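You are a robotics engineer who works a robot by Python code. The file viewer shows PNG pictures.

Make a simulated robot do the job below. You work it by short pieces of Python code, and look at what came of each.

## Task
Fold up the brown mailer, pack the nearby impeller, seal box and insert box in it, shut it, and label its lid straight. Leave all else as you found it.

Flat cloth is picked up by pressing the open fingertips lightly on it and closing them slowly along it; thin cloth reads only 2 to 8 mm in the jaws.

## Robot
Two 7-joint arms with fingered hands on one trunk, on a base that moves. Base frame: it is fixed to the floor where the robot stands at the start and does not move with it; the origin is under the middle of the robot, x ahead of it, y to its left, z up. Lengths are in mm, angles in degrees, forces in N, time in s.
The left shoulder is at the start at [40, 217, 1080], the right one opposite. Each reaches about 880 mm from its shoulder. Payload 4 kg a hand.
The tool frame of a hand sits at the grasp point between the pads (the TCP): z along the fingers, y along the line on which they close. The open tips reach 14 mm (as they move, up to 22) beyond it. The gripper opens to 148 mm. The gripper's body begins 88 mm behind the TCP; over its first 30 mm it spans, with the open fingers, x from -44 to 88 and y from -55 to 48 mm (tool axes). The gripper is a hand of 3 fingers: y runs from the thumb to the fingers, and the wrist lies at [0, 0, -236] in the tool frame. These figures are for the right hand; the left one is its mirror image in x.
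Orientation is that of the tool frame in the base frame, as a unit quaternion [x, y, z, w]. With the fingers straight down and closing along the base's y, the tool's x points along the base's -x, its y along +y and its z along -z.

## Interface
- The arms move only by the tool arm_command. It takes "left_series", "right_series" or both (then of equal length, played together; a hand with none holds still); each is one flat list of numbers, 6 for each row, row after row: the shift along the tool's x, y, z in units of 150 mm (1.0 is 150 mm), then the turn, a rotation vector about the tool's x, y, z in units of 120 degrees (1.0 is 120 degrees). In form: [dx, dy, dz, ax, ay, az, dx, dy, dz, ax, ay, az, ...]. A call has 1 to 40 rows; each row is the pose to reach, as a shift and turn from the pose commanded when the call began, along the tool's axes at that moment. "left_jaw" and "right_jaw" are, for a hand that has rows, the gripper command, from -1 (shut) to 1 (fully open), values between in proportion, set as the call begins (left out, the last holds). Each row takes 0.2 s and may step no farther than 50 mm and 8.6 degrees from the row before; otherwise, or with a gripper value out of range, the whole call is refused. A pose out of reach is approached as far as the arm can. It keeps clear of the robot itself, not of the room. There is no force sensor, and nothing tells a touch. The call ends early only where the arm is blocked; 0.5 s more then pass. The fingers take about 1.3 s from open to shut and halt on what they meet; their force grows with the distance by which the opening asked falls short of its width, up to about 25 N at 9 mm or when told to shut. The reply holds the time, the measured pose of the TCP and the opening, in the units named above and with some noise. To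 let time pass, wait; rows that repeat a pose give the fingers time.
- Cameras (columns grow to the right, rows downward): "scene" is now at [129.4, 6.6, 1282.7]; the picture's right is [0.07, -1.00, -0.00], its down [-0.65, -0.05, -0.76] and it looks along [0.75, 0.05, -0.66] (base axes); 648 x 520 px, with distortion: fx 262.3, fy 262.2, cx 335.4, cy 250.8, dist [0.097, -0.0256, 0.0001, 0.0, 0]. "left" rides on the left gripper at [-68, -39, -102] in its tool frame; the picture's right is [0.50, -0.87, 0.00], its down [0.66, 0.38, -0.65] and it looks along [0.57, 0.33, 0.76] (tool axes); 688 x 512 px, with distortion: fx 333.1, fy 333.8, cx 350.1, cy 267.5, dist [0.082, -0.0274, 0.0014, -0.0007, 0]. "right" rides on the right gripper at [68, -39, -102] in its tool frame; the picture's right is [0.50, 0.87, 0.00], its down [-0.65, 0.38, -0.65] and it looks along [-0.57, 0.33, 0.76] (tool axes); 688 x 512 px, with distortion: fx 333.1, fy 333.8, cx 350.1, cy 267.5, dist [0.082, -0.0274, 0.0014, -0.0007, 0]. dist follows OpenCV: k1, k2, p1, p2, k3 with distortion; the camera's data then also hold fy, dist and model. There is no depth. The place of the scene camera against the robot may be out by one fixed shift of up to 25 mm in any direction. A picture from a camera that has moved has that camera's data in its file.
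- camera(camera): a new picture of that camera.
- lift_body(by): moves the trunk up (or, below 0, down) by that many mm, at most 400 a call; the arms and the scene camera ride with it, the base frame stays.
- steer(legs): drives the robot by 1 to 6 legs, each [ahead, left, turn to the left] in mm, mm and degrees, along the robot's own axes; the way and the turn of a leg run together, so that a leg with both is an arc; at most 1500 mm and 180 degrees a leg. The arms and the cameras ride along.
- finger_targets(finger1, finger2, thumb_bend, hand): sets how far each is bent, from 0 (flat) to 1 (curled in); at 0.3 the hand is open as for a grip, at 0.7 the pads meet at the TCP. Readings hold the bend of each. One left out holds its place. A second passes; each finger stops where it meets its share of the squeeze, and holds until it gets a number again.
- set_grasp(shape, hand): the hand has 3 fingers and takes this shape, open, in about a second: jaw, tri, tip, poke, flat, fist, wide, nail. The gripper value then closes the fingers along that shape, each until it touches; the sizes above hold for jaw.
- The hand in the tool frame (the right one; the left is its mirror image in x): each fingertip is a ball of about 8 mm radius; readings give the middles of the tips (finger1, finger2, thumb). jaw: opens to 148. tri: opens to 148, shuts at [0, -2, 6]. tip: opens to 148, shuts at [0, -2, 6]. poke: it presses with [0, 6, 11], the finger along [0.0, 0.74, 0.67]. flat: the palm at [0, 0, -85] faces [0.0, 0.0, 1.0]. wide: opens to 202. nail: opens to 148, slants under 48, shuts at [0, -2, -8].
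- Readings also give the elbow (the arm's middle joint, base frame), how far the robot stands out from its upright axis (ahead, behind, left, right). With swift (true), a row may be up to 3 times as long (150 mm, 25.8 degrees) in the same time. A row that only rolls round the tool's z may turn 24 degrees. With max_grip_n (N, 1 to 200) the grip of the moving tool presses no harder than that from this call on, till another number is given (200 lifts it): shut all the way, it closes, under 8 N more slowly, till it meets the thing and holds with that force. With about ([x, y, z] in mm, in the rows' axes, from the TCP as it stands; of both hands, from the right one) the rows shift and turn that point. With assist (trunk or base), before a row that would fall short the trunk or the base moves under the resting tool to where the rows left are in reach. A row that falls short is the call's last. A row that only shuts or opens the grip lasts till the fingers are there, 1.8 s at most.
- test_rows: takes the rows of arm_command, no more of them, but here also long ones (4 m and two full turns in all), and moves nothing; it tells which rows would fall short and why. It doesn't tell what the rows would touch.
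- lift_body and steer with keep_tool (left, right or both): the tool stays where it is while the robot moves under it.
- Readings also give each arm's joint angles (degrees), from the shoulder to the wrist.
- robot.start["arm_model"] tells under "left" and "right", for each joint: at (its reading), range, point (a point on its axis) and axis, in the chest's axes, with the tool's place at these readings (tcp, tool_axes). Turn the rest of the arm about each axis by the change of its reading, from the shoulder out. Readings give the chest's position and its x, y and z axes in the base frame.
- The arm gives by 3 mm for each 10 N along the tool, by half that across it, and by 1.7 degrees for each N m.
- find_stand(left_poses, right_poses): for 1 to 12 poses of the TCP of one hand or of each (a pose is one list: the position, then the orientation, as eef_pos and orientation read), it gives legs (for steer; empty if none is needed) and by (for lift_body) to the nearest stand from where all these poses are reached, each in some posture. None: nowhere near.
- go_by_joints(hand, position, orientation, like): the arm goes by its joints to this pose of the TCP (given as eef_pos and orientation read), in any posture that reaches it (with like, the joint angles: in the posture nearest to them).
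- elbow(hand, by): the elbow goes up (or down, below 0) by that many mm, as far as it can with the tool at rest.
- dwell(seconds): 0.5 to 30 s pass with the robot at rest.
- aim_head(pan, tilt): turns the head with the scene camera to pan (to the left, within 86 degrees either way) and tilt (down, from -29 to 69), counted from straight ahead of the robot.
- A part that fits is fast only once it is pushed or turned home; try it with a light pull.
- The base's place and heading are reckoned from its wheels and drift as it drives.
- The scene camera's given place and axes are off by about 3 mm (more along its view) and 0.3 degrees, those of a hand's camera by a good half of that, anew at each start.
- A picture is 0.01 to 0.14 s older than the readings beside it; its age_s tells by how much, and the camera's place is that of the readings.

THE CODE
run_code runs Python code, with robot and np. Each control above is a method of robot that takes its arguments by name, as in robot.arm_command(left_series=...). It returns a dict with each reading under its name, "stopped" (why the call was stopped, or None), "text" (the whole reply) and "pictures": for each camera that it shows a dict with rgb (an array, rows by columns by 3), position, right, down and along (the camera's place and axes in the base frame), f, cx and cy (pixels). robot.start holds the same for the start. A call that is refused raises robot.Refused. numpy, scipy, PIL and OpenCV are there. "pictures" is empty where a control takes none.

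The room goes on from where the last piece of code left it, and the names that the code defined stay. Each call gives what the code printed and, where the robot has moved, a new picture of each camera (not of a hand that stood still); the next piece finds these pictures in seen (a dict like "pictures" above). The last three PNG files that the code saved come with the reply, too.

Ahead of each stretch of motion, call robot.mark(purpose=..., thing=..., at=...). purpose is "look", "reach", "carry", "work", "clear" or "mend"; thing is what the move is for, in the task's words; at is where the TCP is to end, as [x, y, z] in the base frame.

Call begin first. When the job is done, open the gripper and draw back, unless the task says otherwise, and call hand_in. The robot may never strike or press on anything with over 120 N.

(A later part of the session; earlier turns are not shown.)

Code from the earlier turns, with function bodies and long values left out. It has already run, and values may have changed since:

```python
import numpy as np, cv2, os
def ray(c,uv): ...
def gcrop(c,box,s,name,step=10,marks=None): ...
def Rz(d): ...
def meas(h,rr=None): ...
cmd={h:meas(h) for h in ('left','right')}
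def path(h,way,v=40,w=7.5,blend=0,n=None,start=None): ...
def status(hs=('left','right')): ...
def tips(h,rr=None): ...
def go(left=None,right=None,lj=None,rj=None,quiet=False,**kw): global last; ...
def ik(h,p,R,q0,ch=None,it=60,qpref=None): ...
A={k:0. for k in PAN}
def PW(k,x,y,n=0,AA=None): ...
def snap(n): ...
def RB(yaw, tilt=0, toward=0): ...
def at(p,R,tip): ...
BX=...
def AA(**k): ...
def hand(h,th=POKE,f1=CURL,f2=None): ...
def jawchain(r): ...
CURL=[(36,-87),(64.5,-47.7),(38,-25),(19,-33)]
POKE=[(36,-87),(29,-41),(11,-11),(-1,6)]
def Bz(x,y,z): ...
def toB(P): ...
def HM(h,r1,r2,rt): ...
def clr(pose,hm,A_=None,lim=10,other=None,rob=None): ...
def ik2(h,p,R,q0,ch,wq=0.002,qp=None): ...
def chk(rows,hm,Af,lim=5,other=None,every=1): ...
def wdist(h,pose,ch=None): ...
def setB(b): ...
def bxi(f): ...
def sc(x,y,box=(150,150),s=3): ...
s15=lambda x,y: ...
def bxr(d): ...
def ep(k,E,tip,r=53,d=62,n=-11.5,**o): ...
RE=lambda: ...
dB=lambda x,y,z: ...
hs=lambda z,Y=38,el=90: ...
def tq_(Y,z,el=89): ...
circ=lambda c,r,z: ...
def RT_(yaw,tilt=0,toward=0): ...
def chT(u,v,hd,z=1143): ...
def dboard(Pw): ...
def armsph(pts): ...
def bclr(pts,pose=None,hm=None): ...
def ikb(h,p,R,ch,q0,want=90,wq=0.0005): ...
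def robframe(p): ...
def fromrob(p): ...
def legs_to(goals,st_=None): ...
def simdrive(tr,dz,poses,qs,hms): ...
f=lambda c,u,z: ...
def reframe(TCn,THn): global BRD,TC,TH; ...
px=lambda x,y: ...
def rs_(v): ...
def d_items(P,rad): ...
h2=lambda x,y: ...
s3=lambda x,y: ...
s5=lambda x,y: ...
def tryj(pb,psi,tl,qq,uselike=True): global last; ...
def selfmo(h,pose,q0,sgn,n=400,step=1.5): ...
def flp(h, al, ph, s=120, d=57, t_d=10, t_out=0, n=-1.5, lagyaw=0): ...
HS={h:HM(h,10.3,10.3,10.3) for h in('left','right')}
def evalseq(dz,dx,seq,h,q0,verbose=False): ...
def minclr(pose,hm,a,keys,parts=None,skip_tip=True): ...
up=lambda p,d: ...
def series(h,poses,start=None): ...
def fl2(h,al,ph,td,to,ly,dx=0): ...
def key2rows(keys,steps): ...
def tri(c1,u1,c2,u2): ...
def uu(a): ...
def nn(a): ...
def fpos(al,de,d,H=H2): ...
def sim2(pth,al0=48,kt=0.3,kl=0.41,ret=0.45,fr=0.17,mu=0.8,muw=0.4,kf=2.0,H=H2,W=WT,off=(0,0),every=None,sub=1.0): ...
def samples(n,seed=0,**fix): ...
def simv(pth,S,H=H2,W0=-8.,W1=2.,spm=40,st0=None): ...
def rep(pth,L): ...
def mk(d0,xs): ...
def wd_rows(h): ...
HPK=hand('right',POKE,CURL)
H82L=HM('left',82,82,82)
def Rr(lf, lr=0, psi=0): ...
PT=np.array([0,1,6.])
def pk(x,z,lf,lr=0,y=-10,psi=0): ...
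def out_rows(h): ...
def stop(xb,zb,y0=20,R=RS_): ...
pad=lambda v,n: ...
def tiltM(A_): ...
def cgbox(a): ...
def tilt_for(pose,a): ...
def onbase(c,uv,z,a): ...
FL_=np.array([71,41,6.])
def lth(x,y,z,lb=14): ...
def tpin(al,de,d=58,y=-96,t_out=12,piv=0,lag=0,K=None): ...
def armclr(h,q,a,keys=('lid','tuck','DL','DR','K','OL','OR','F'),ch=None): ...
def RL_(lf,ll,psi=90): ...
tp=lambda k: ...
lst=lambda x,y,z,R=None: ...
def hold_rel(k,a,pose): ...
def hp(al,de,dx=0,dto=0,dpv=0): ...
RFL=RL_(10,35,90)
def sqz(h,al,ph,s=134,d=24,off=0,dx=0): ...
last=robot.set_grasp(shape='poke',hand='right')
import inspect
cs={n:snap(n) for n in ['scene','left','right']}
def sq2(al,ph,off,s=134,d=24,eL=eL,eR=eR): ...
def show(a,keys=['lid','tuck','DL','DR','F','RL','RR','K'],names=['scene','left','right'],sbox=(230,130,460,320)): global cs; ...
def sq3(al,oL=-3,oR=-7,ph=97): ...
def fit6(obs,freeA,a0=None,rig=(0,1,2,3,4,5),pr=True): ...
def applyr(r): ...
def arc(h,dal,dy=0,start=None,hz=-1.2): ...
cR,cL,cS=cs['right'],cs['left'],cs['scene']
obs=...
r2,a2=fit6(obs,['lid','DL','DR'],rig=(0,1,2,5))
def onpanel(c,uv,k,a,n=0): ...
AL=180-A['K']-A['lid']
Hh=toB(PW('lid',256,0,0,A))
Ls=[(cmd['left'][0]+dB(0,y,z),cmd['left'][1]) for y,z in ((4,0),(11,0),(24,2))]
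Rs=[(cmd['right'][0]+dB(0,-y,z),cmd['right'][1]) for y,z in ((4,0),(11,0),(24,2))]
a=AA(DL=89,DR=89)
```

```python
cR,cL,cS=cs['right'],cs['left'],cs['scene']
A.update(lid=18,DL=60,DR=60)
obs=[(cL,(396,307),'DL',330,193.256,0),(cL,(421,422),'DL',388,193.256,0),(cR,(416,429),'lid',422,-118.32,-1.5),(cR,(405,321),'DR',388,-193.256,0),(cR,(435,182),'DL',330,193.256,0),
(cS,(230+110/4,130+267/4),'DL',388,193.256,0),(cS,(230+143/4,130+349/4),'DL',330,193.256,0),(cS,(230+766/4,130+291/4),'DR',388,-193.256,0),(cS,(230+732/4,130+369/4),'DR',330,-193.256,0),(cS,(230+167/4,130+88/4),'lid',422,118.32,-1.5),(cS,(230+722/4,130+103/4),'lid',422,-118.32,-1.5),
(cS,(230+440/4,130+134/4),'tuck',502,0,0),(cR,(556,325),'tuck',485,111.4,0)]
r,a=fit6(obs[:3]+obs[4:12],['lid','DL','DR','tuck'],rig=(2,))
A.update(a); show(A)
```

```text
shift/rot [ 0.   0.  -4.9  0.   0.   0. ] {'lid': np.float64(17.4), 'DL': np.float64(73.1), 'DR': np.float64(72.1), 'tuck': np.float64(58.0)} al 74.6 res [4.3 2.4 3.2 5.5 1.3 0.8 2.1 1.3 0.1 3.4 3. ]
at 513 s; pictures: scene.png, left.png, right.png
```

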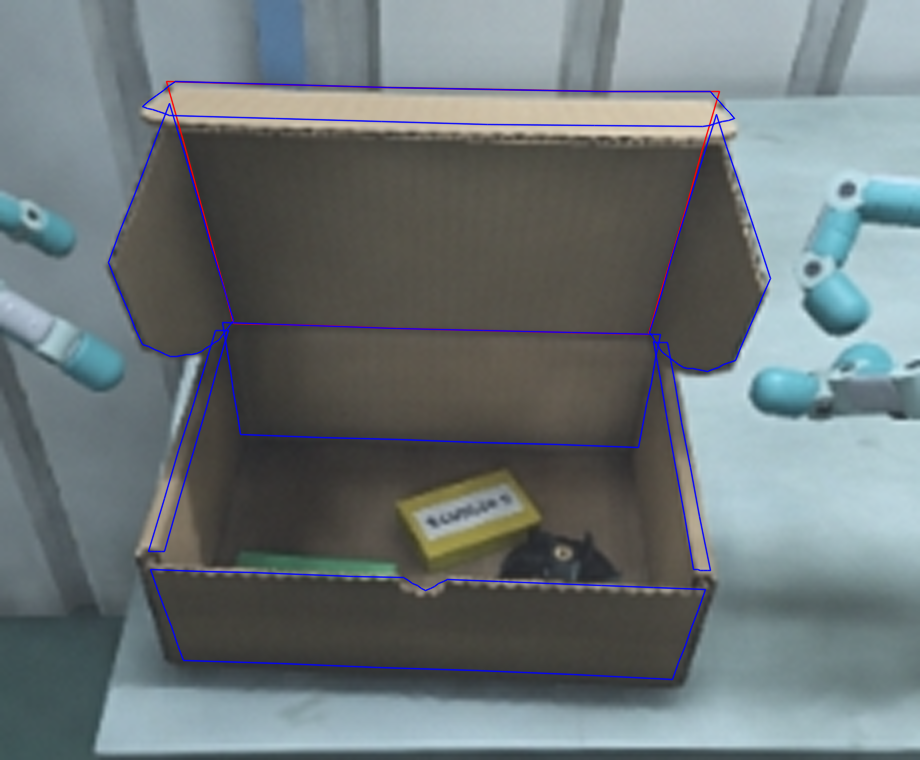

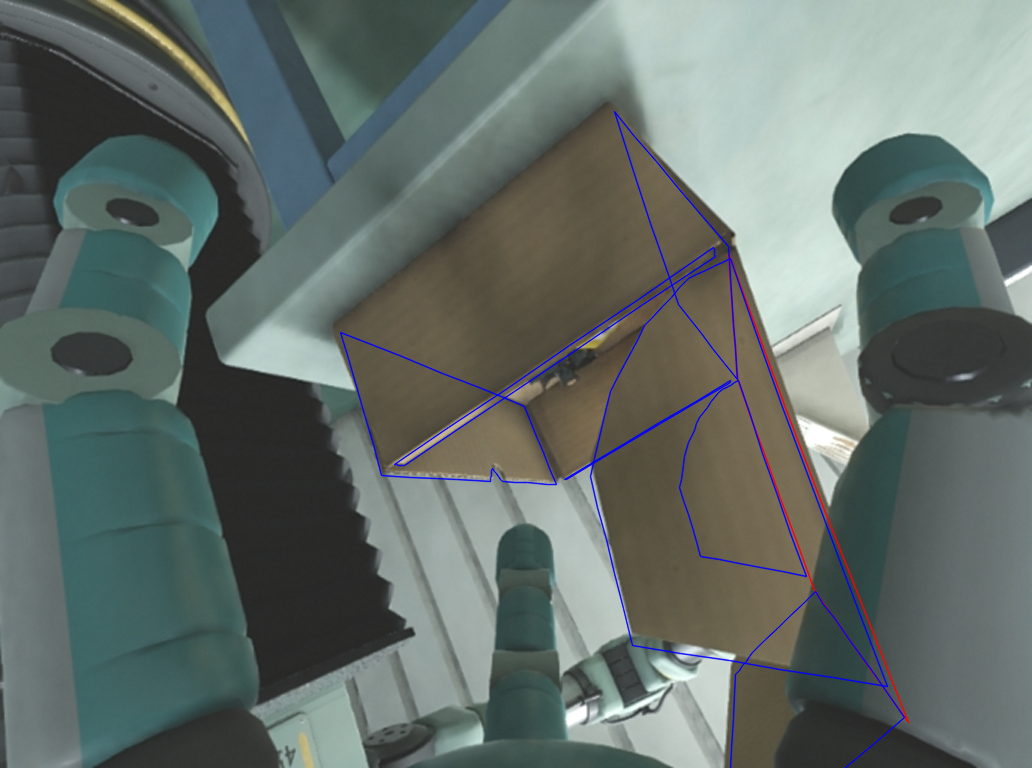

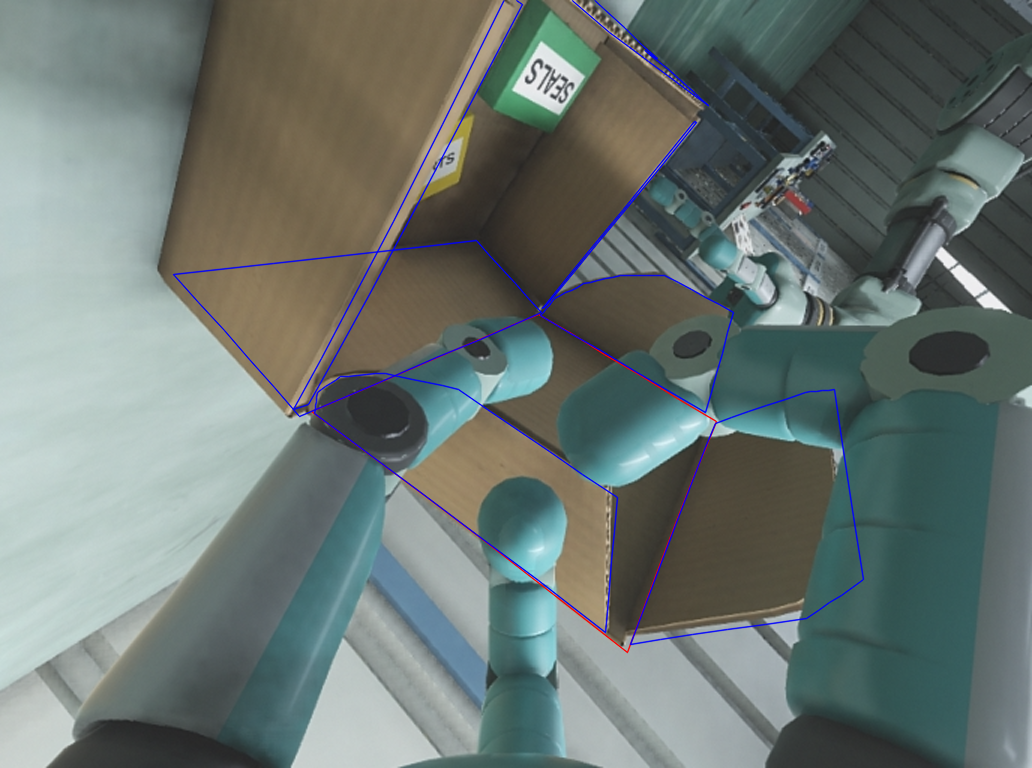

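```python
AL=180-A['K']-A['lid']; HZ=np.array([174.4,83.4])
def HC(r): return hand('right',POKE,CURL,jawchain(r))
rF=70; F2=np.array([-0.866*rF,0.5*rF,6]); HCr=HC(rF)
def lidp(al,s,n,y): p=HZ+s*uu(al)+n*nn(al); return Bz(p[0],y,p[1])
def lidc(P,al): q=toB(P)[[0,2]]-HZ; return np.array([q@uu(al),q@nn(al),toB(P)[1]])
def flapY(d,ph): return 118.32-d*np.tan(np.radians(ph-90))+10/np.cos(np.radians(ph-90))
def rsq(al,ph,sT=112,nF=10,off=0,R=None):
    R=Rr(0,50) if R is None else R
    e=(R@(F2-PT))@Rz(BX['a']); d=e[[0,2]]@nn(al)-nF
    return at(lidp(al,sT,-d,-flapY(d,ph)-off),R,PT),d
def lsq(al,ph,d,sT=112,off=0): return at(lidp(al,sT,-d,flapY(d,ph)+off),RFL,FL_)
def aa(al,ph=None,de=None):
    a=AA(lid=180-A['K']-al)
    if ph is not None: a.update(DL=ph,DR=ph)
    if de is not None: a['tuck']=de
    return a
for al,ph,nF,off in ((AL,72,16,13),(AL,72,16,0),(AL,85,14,0),(72,99,11,0),(65,99,10,0),(55,99,10,0),(45,99,10,0),(36,97,10,0)):
    p,d=rsq(al,ph,nF=nF,off=off); pl=lsq(al,ph,d,off=off); a=aa(al,ph)
    print('al %.0f d %.0f'%(al,d),'Tb',np.round(toB(p[0]+p[1]@PT)),'F',np.round(lidc(p[0]+p[1]@F2,al)),'R:',clr(p,HCr,a,lim=7),'| L:',clr(pl,H82L,a,lim=7))
```

```text
al 75 d 49 Tb [  97. -158.  178.] F [ 121.   16. -136.] R:  | L: 
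al 75 d 49 Tb [  97. -145.  178.] F [ 121.   16. -123.] R: thumb12-DR -1, f212-lid 6 | L: f212-DL -1
al 75 d 51 Tb [  95. -133.  178.] F [ 121.   14. -111.] R: thumb12-DR -1, f212-lid 3 | L: f212-DL -1
al 72 d 55 Tb [  88. -120.  173.] F [118.  11. -98.] R: thumb12-DR -1, f212-lid -0 | L: f212-DL -1
al 65 d 56 Tb [  76. -120.  161.] F [110.  10. -98.] R: thumb12-DR -1, f212-lid -1 | L: f212-DL -1
al 55 d 55 Tb [  65. -120.  144.] F [ 99.  10. -98.] R: thumb12-DR -1, f212-lid -2 | L: f212-DL -1
al 45 d 51 Tb [  59. -120.  126.] F [ 88.  10. -98.] R: thumb12-DR -1, f212-lid -2 | L: f212-DL -1
al 36 d 47 Tb [  56. -123.  111.] F [  78.   10. -101.] R: thumb12-DR -1, f212-lid -2 | L: f212-DL -1
at 513 s; pictures: none, as the robot has not moved
```

```python
pR,d0=rsq(AL,72,nF=17,off=15); pL=lsq(AL,72,d0+3,off=12)
viaR=((cmd['right'][0]+pR[0])/2+dB(-3,-9,0),Rr(2,54)); viaL=((cmd['left'][0]+pL[0])/2+dB(-3,8,0),RFL)
Rs=path('right',[viaR,pR],v=22,blend=10); Ls=path('left',[viaL,pL],v=22,blend=10,n=len(Rs))
print(len(Rs),len(Ls))
chk(Rs,HPK,A,lim=7); chk(Ls,H82L,A,lim=7)
robot.mark(purpose='mend',thing='mailer dust flaps and lid',at=[float(x) for x in pR[0]])
go(left=Ls,right=Rs,quiet=True)
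last=robot.finger_targets(finger2=0.36,hand='right'); status()
print(last['right_fingertips'])
print('Tb',np.round(toB(tips('right')[2]),1),'F',np.round(lidc(tips('right')[1],AL),1),'L',np.round(toB(tips('left')[1]),1))
show(A)
```

```text
3 3
left pos [628.3 582.8 949.5] err [-0.4 -0.5 -3.1] rot err 0.4 w 147.9 q [ 88.5  47.8 -72.   81.4 -97.4  95.2   0.8] elb [ 387.   872.7 1066.6]
    tips [[603.8, 640.7, 897.5], [573.2, 528.8, 978.0], [708.3, 567.6, 959.4]] bend [0.3, 0.3, 0.3]
right pos [521.1 213.1 983.5] err [-3.4  2.4 -1.1] rot err 0.6 w 28.2 q [ 113.8   52.6 -113.2   92.1  -49.9   68.6   95. ] elb [ 230.2  -76.1 1151.5]
    tips [[501.6, 196.6, 1011.4], [548.0, 208.8, 1004.1], [522.1, 217.9, 979.7]] bend [0.78, 0.62, 0.91]
clock 515.9 stopped None chest [28.6, 441.8, 1063.0]
[[16.9, 8.9, -32.7], [-27.0, 16.1, -13.3], [-0.3, 0.2, 6.2]]
Tb [  94.6 -158.1  176.7] F [ 127.6  -19.8 -162.8] L [ 94.9 157.  175. ]
at 516 s; pictures: scene, right, left, scene.png, left.png, right.png
```

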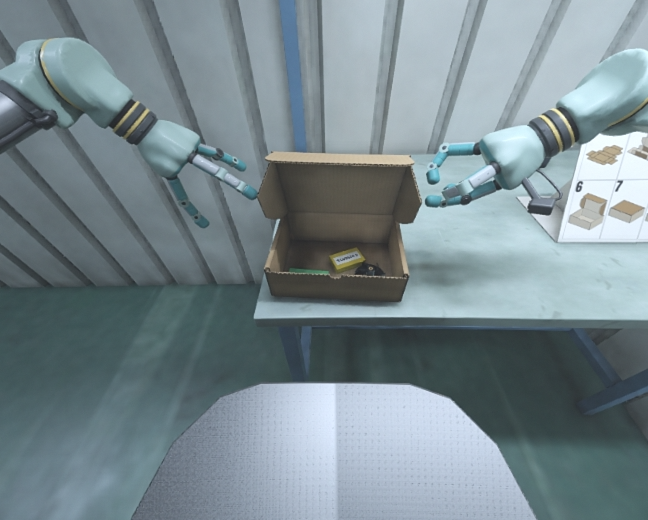

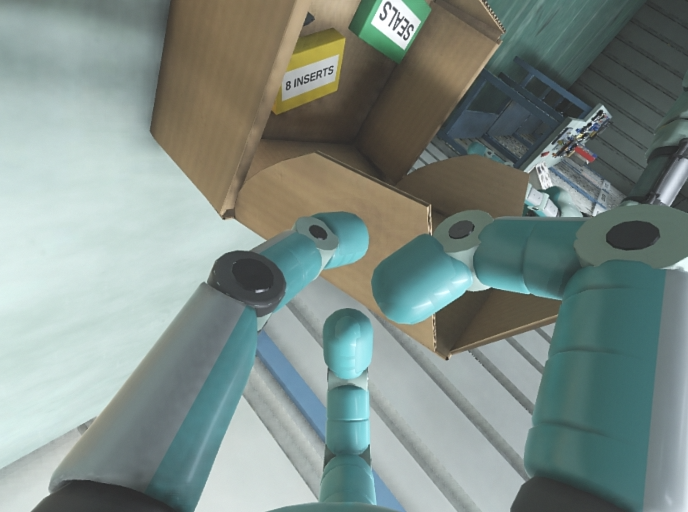

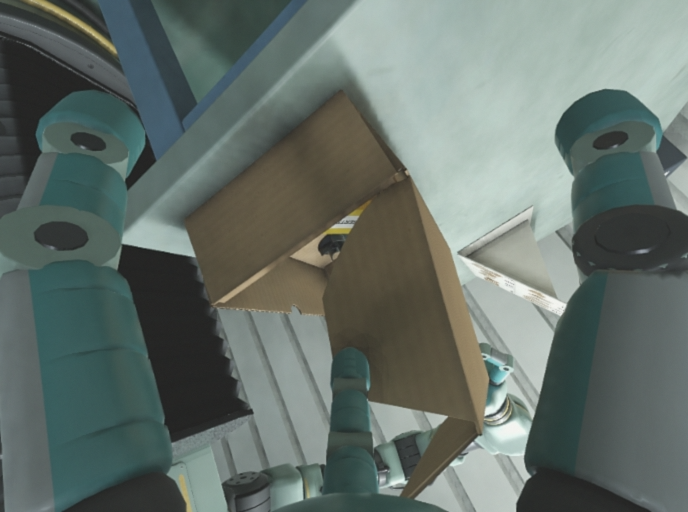

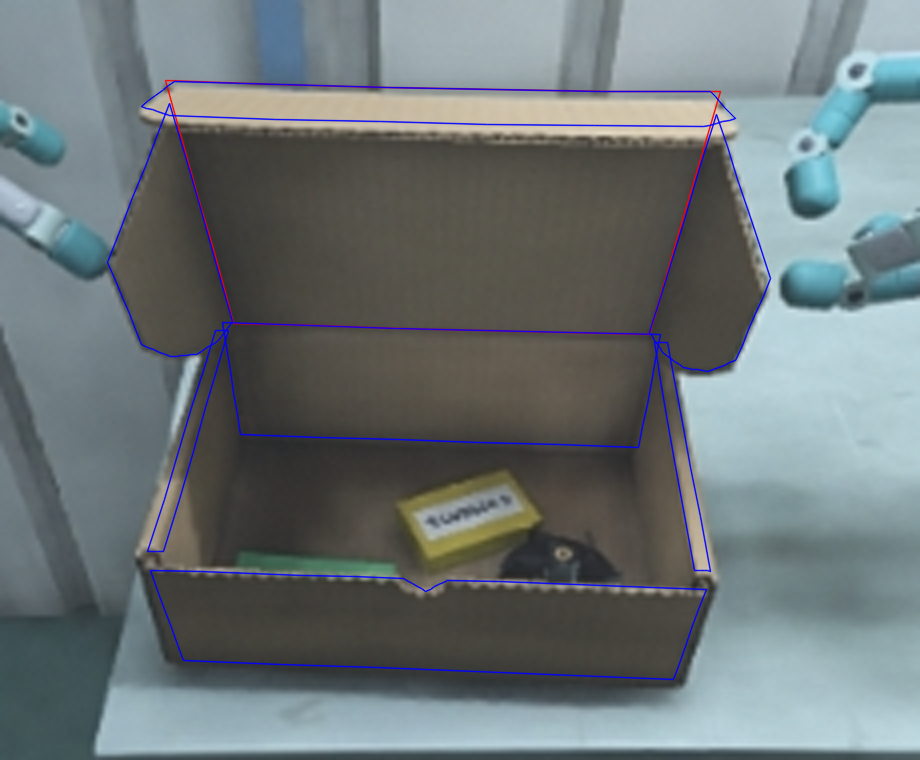

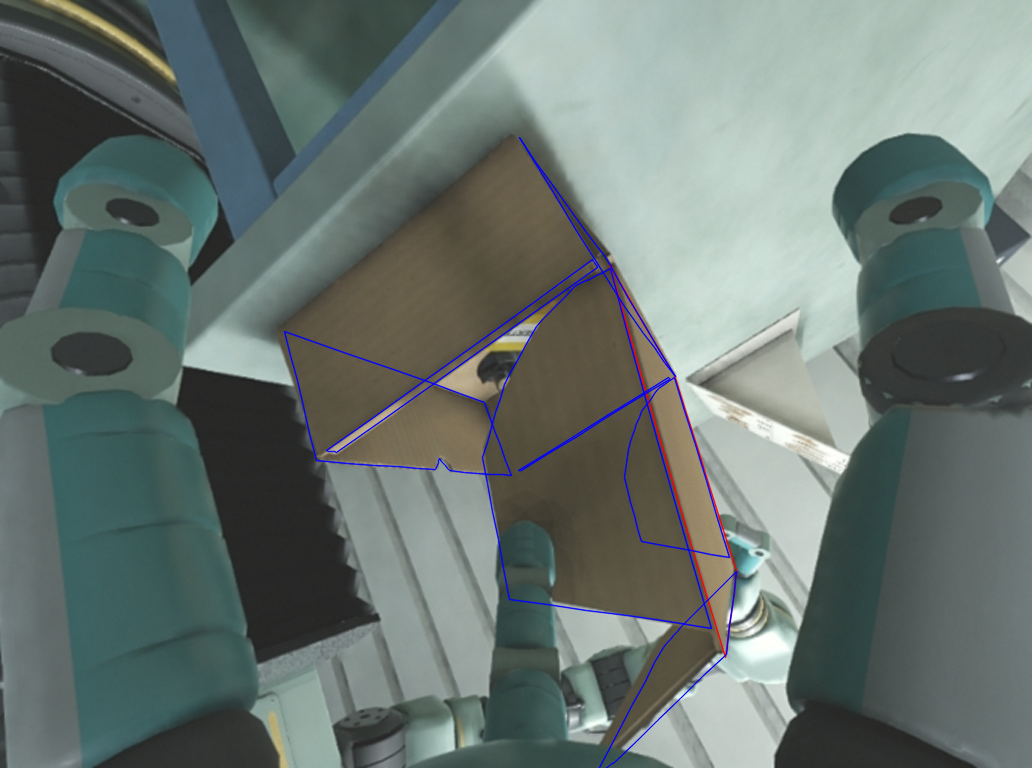

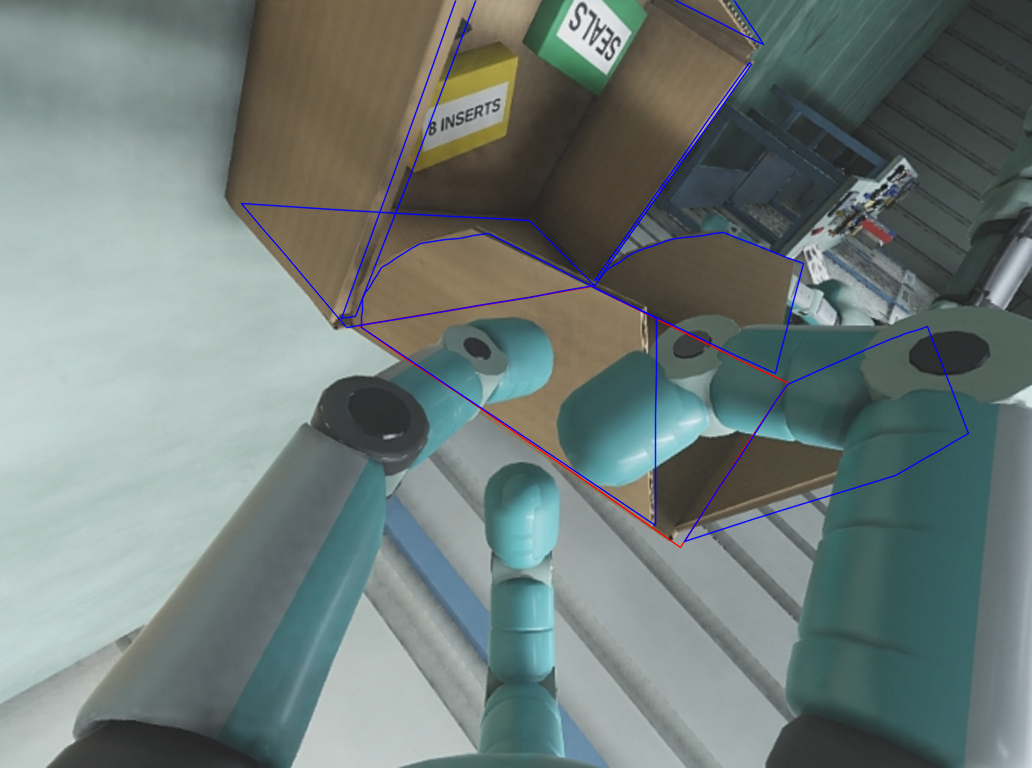

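```python
rr=robot.camera(camera='right'); print(rr['text']); print(last['text'])
```

```text
taken
clock: 515.9
left_eef_pos: [628.3, 582.8, 949.5]
left_orientation: [-0.601, 0.736, -0.262, -0.172]
left_gripper_width: 147.9
left_shape: jaw
left_bend: [0.3, 0.3, 0.3]
left_fingertips: [[-70.1, 41.3, 6.0], [71.1, 40.9, 5.7], [0.1, -81.8, 6.0]]
left_joint angles: [88.5, 47.8, -72.0, 81.4, -97.4, 95.2, 0.8]
left_elbow: [387.0, 872.7, 1066.6]
right_eef_pos: [521.1, 213.1, 983.5]
right_orientation: [0.075, 0.903, 0.423, 0.03]
right_gripper_width: 28.2
right_shape: fingers
right_bend: [0.78, 0.62, 0.91]
right_fingertips: [[16.9, 8.9, -32.7], [-27.0, 16.1, -13.3], [-0.3, 0.2, 6.2]]
right_joint angles: [113.8, 52.6, -113.2, 92.1, -49.9, 68.6, 95.0]
right_elbow: [230.2, -76.1, 1151.5]
trunk travel left (down, up): [-234.0, 271.0]
robot x, y, heading: [22.9, 440.4, -6.8]
stands out: [676.0, 276.0, 542.0, 566.0]
chest position: [28.6, 441.8, 1063.0]
chest axes: [[0.9931, -0.1173, -0.0047], [0.1173, 0.9931, 0.0001], [0.0046, -0.0006, 1.0]]
head pan, tilt: [0.1, 45.1]
at 516 s; pictures: none, as the robot has not moved
```

```python
c=snap('right'); c2=snap('scene'); 
p_,R_=meas('right')
gcrop(c,(250,180,480,512),2.5,'r.png',step=20,marks=[([p_+R_@F2],(255,0,0)),([p_+R_@np.array([-27,16.1,-13.3])],(0,0,255))])
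gcrop(c2,(390,110,540,230),6,'s.png',step=20,marks=[([p_+R_@F2],(255,0,0)),([p_+R_@np.array([-27,16.1,-13.3])],(0,0,255))]); None
```

```text
at 516 s; pictures: r.png, s.png
```

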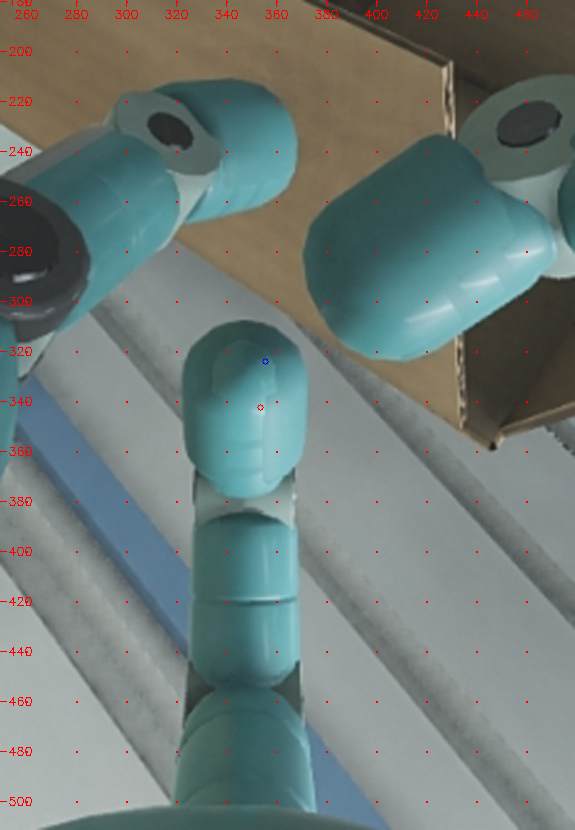

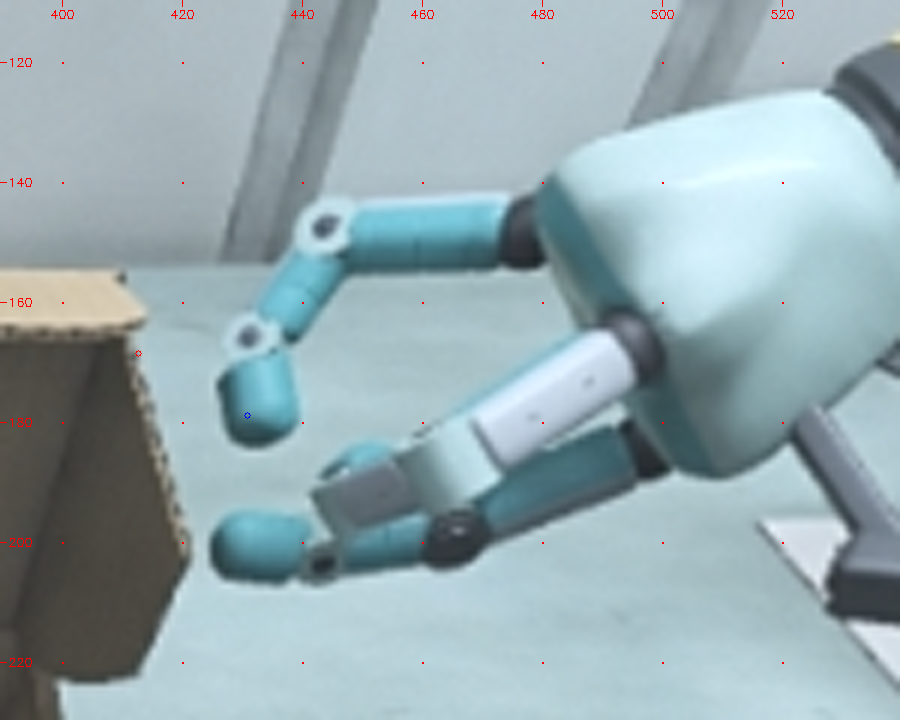

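```python
last=robot.finger_targets(finger2=0.36,hand='right'); status(['right'])
print(last['right_fingertips'])
print('Tb',np.round(toB(tips('right')[2]),1),'F',np.round(lidc(tips('right')[1],AL),1))
```

```text
right pos [521.1 213.2 983.5] err [-3.4  2.5 -1.1] rot err 0.6 w 28.2 q [ 113.8   52.6 -113.2   92.1  -49.9   68.6   95. ] elb [ 230.2  -76.1 1151.5]
    tips [[501.6, 196.7, 1011.4], [568.1, 223.8, 1002.2], [522.1, 218.0, 979.7]] bend [0.78, 0.47, 0.91]
clock 517.3 stopped None chest [28.6, 441.8, 1063.0]
[[16.9, 8.9, -32.7], [-44.5, 26.2, 1.6], [-0.3, 0.2, 6.2]]
Tb [  94.5 -158.   176.7] F [ 121.    -3.4 -144.8]
at 517 s; pictures: scene
```

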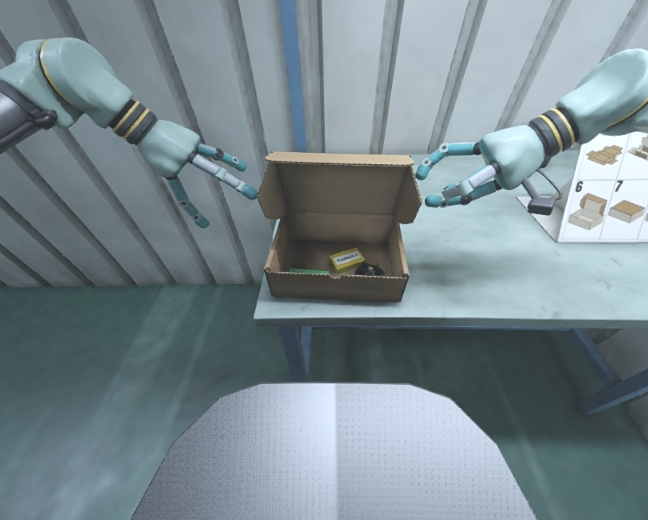

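```python
last=robot.finger_targets(finger2=0.36,hand='right'); status(['right'])
print(last['right_fingertips'])
print('Tb',np.round(toB(tips('right')[2]),1),'F',np.round(lidc(tips('right')[1],AL),1))
```

```text
right pos [521.1 213.2 983.5] err [-3.4  2.5 -1.1] rot err 0.6 w 28.3 q [ 113.8   52.6 -113.2   92.1  -49.9   68.6   95. ] elb [ 230.2  -76.1 1151.5]
    tips [[501.6, 196.7, 1011.4], [584.2, 229.5, 1006.0], [522.1, 218.0, 979.7]] bend [0.78, 0.37, 0.91]
clock 518.2 stopped None chest [28.6, 441.8, 1063.0]
[[16.9, 8.9, -32.7], [-59.4, 34.5, 5.4], [-0.3, 0.2, 6.2]]
Tb [  94.5 -158.   176.7] F [ 120.7   12.  -136.6]
at 518 s; pictures: scene
```

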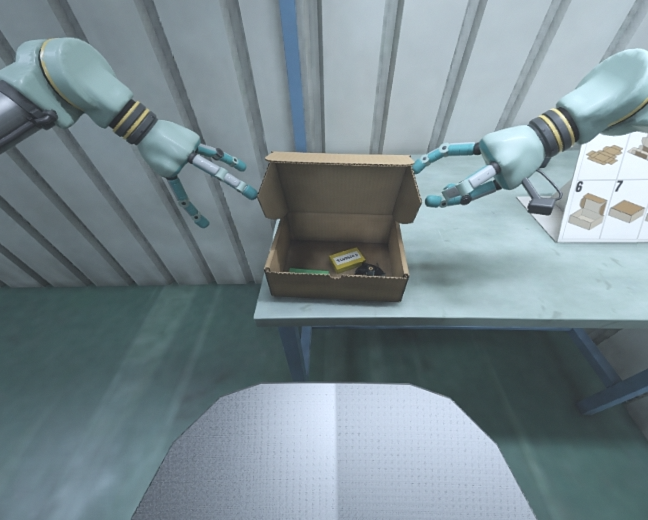

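```python
F2=np.array(last['right_fingertips'][1]); PTn=np.array(last['right_fingertips'][2]); PT_old=PT.copy(); PT=PTn; HCr=HC(68.7)
eR=np.array([-2.8,1.0,-1.2]); eL=np.array([-0.8,-0.7,-2.0])
def cR_(p): return (p[0]-eR,p[1])
def cL_(p): return (p[0]-eL,p[1])
def both(al,ph,nF,oR,oL):
    p,d=rsq(al,ph,nF=nF,off=oR); return cL_(lsq(al,ph,d,off=oL)),cR_(p)
seq=[both(AL,72,17,2,2),both(AL,80,17,0,0),both(AL,89,16,-1,-1),both(73.5,97,14,-2,-1),both(71,99,11,-2,-1),both(67,99,10,-2,-1),both(63.5,99,10,-2,-1),both(60,99,10,-2,-1)]
robot.mark(purpose='work',thing='mailer dust flaps and lid',at=[float(x) for x in seq[-1][1][0]])
go(left=[s[0] for s in seq],right=[s[1] for s in seq])
print('Tb',np.round(toB(tips('right')[2]),1),'F',np.round(lidc(tips('right')[1],60),1),'L',np.round(toB(tips('left')[1]),1))
show(aa(60,99))
```

```text
left pos [599.5 548.4 929. ] err [-0.1 -1.3 -1. ] rot err 0.6 w 147.8 q [ 84.5  48.  -70.6  91.5 -99.   89.2  11.3] elb [ 381.4  874.6 1046.7]
    tips [[574.9, 606.1, 876.8], [544.6, 493.9, 959.2], [679.5, 533.3, 938.9]] bend [0.3, 0.29, 0.3]
right pos [505.6 256.5 959.4] err [-1.6  0.9 -1.7] rot err 0.5 w 28.2 q [ 112.1   51.6 -113.4  101.   -50.4   57.3  104. ] elb [ 239.8  -73.8 1143.7]
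    tips [[486.0, 240.0, 987.3], [571.5, 273.8, 983.4], [506.7, 261.3, 955.6]] bend [0.78, 0.36, 0.91]
clock 520.3 stopped None chest [28.4, 441.8, 1063.0]
Tb [  72.3 -117.7  152.6] F [104.   13.8 -95. ] L [ 72.2 117.9 156.2]
at 520 s; pictures: scene, right, left, scene.png, left.png, right.png
```

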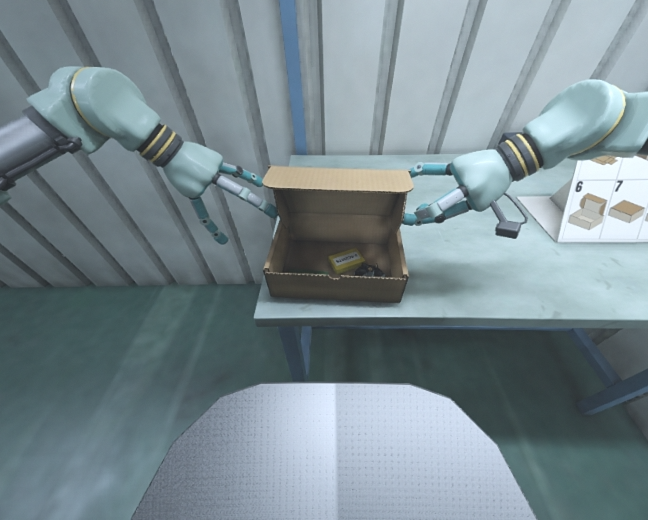

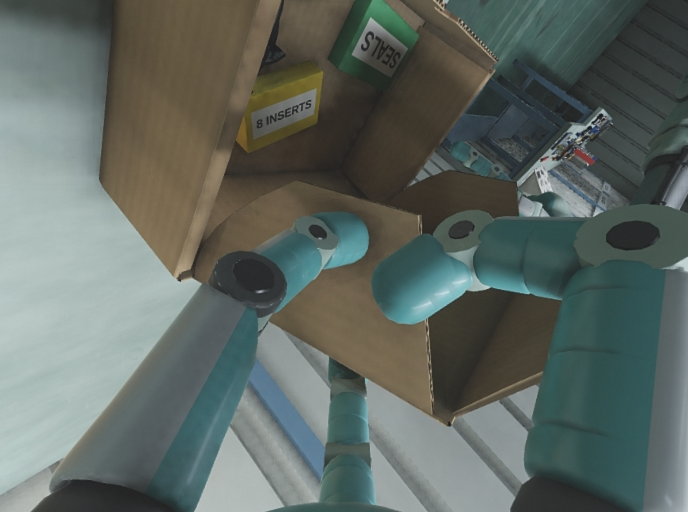

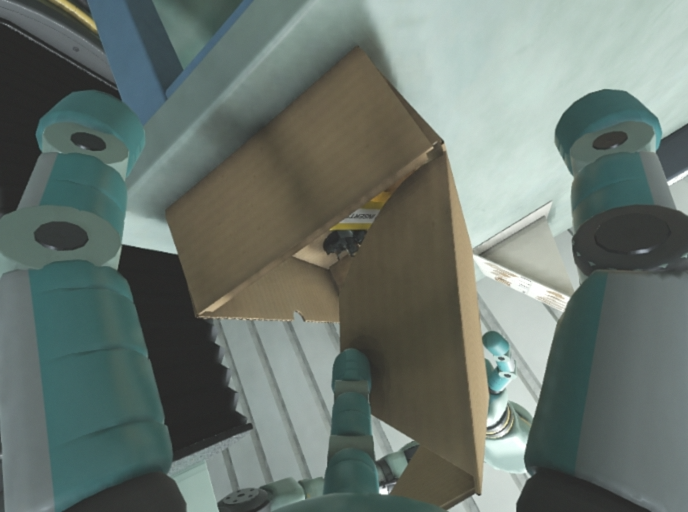

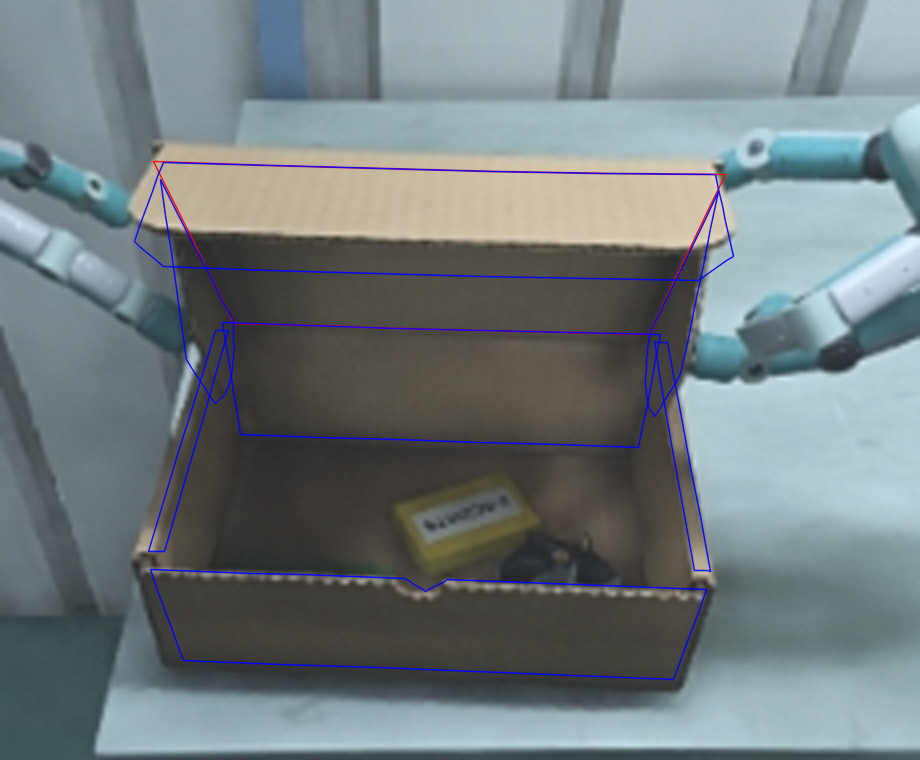

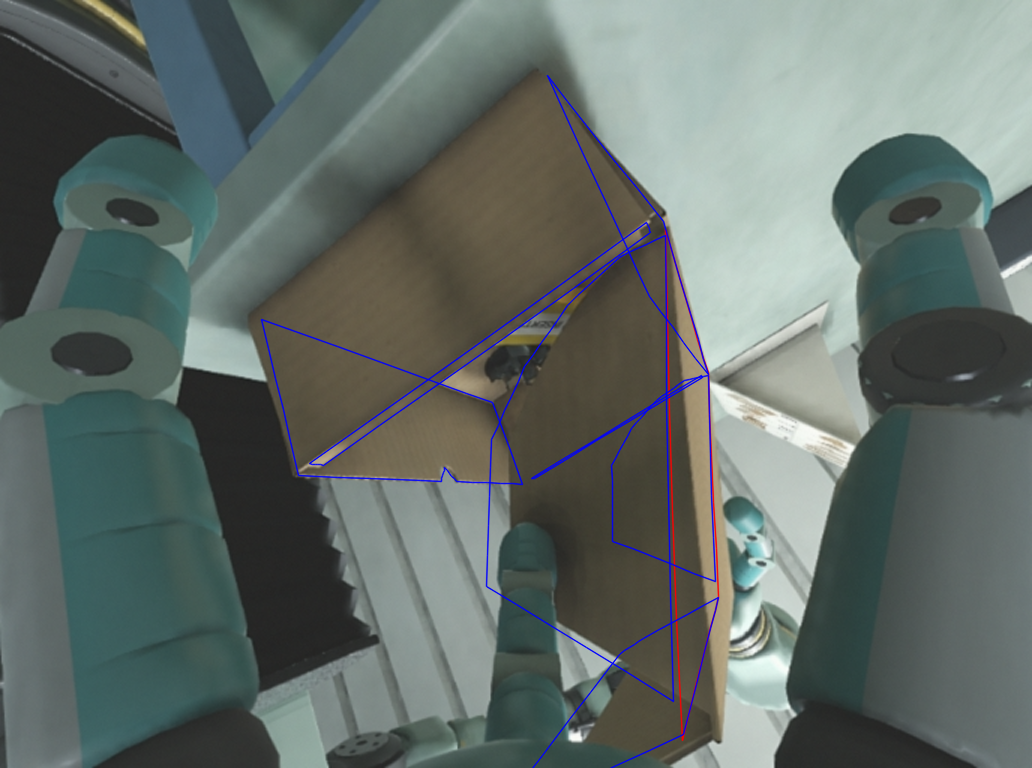

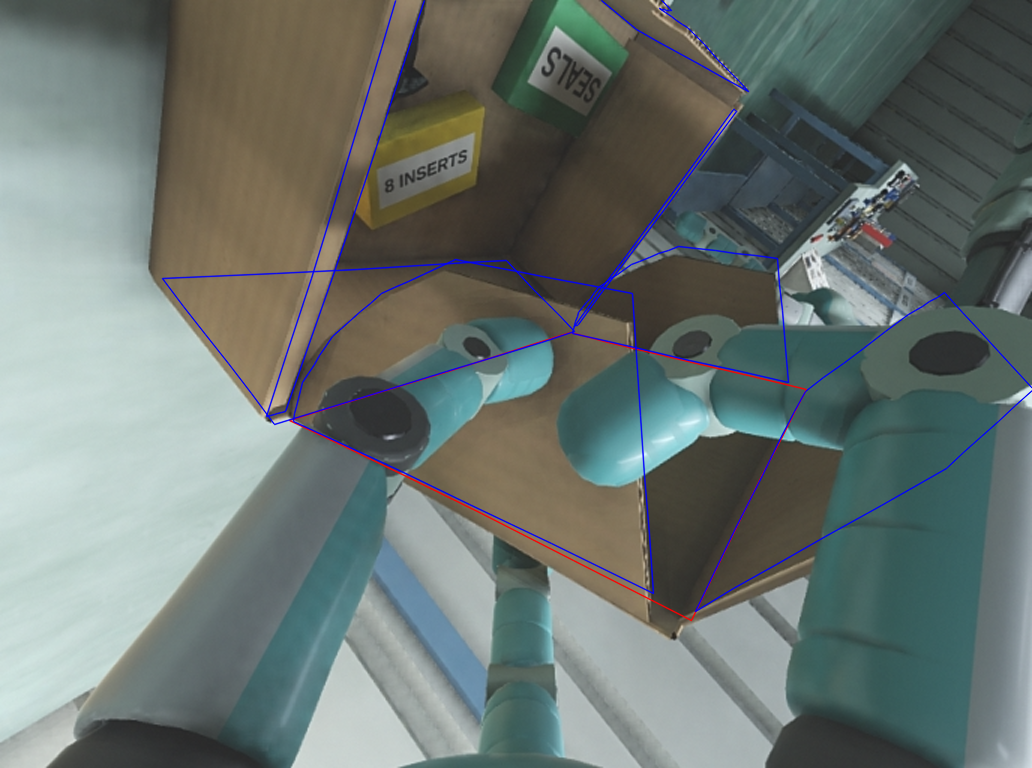

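```python
print(last['right_fingertips'])
F2=np.array(last['right_fingertips'][1]); eR=np.array([-1.8,0.9,-1.5]); eL=np.array([-0.5,-1,-1.2])
seq=[both(al,99,9.5,-2,-1) for al in (59,55,51,47)]
robot.mark(purpose='work',thing='mailer lid',at=[float(x) for x in seq[-1][1][0]])
go(left=[s[0] for s in seq],right=[s[1] for s in seq])
print(last['right_fingertips'])
print('Tb',np.round(toB(tips('right')[2]),1),'F',np.round(lidc(tips('right')[1],47),1),'L',np.round(toB(tips('left')[1]),1))
show(aa(47,99,56))
```

```text
[[16.9, 8.9, -32.7], [-62.1, 36.5, 5.6], [-0.3, 0.2, 6.2]]
left pos [585.1 551.2 901.8] err [-1.1 -0.8 -2.1] rot err 0.7 w 147.0 q [ 80.9  50.1 -70.3  95.9 -99.7  85.7  13.5] elb [ 370.2  882.7 1033.1]
    tips [[560.6, 608.8, 849.5], [530.0, 497.9, 929.3], [665.1, 536.2, 911.8]] bend [0.3, 0.31, 0.3]
right pos [490.3 258.1 935.2] err [-2.8  0.2 -1. ] rot err 0.2 w 28.5 q [ 110.2   53.5 -114.3  105.3  -51.5   52.6  105.5] elb [ 233.3  -83.6 1136.4]
    tips [[470.5, 241.7, 963.0], [553.4, 276.0, 959.5], [491.7, 263.7, 930.9]] bend [0.78, 0.36, 0.91]
clock 521.7 stopped None chest [28.3, 442.1, 1063.0]
[[16.9, 8.9, -32.7], [-59.3, 36.6, 5.8], [-0.5, 0.4, 7.2]]
Tb [  57.1 -117.7  127.9] F [ 93.3   7.2 -95.7] L [ 57.2 119.6 126.3]
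at 522 s; pictures: scene, right, left, scene.png, left.png, right.png
```

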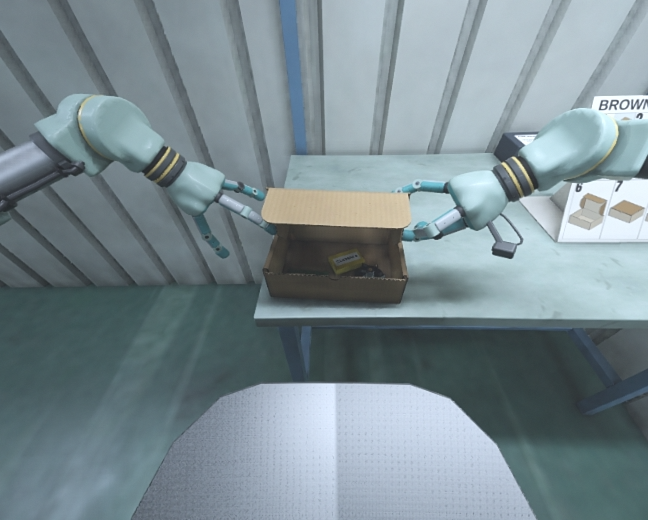

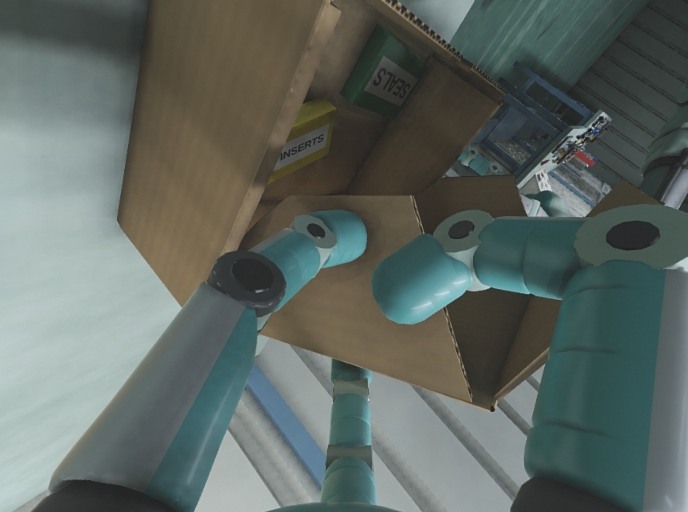

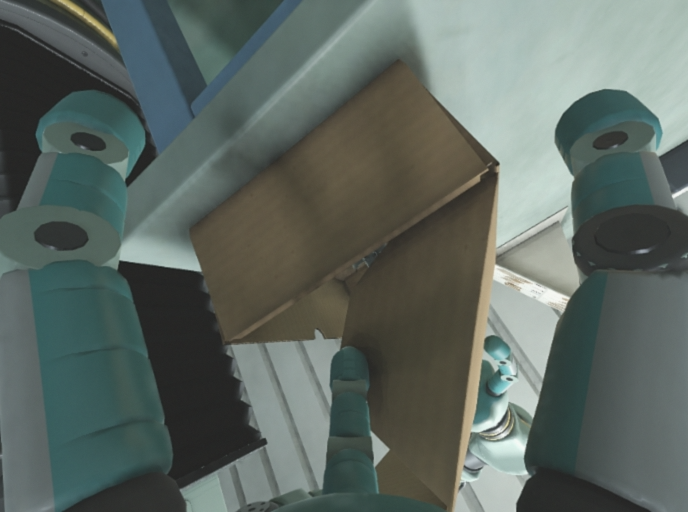

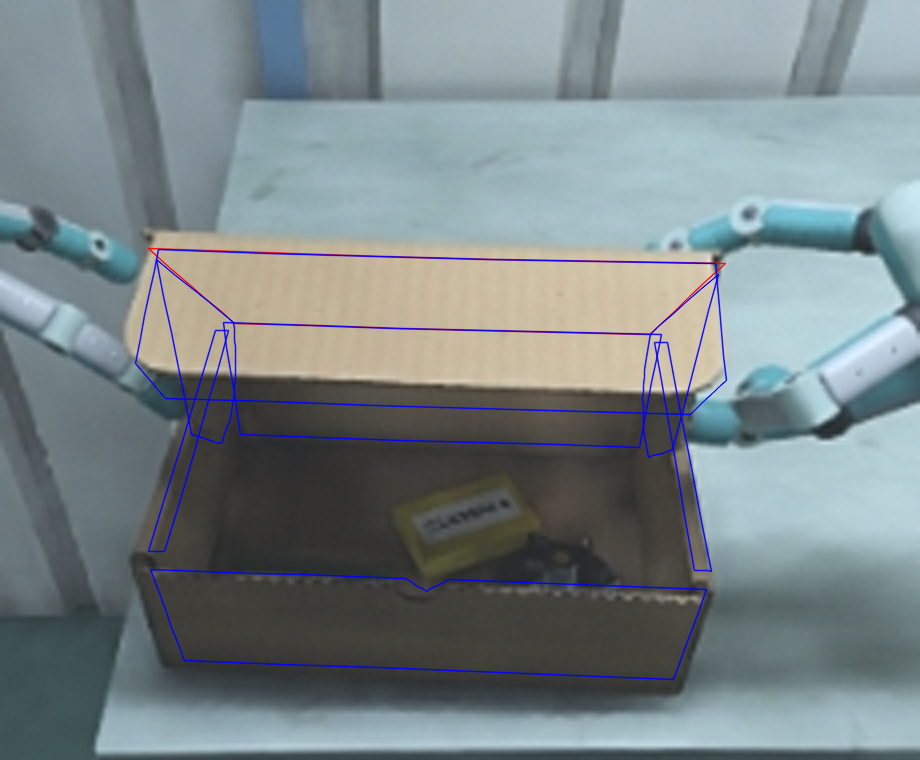

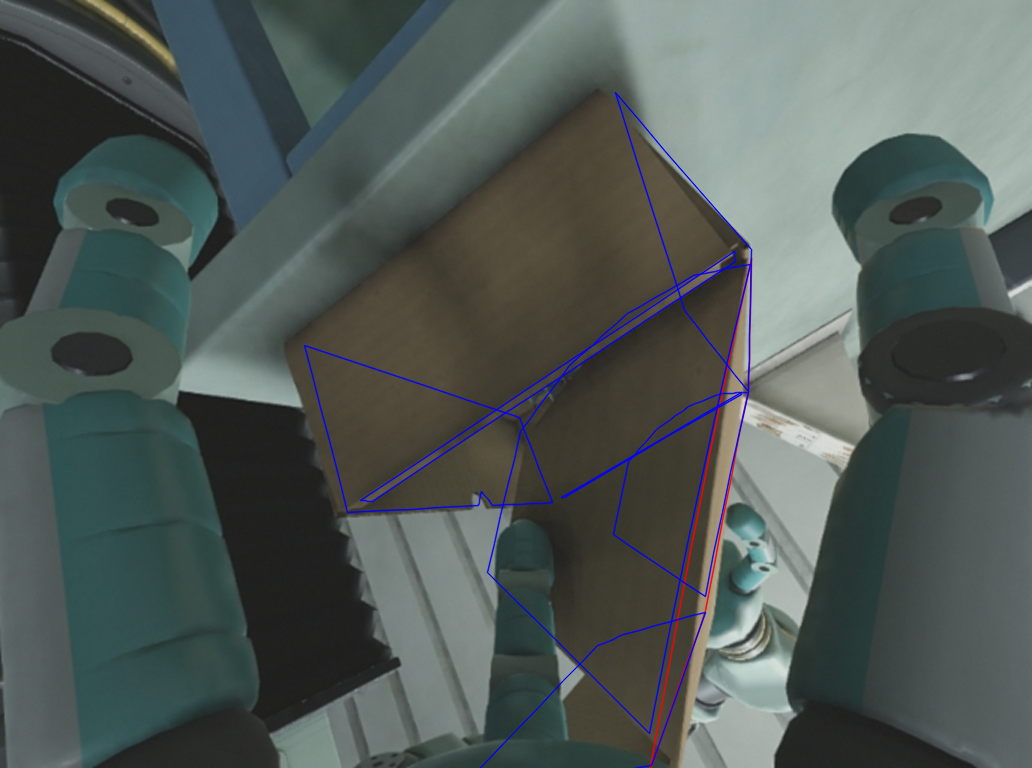

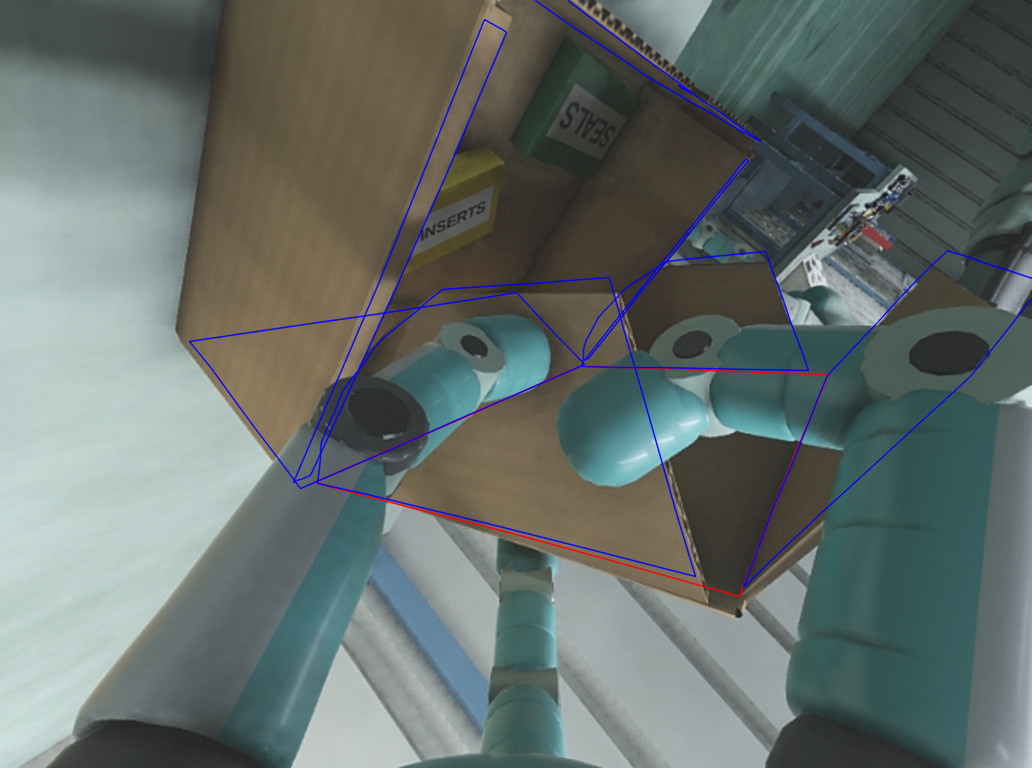

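```python
cR,cL,cS=cs['right'],cs['left'],cs['scene']
gcrop(cR,(100,0,560,430),2.3,'r.png',step=20)
gcrop(cL,(170,40,520,512),2.2,'l.png',step=20)
gcrop(cS,(250,170,440,310),5,'s.png',step=10); None
```

```text
at 522 s; pictures: r.png, l.png, s.png
```

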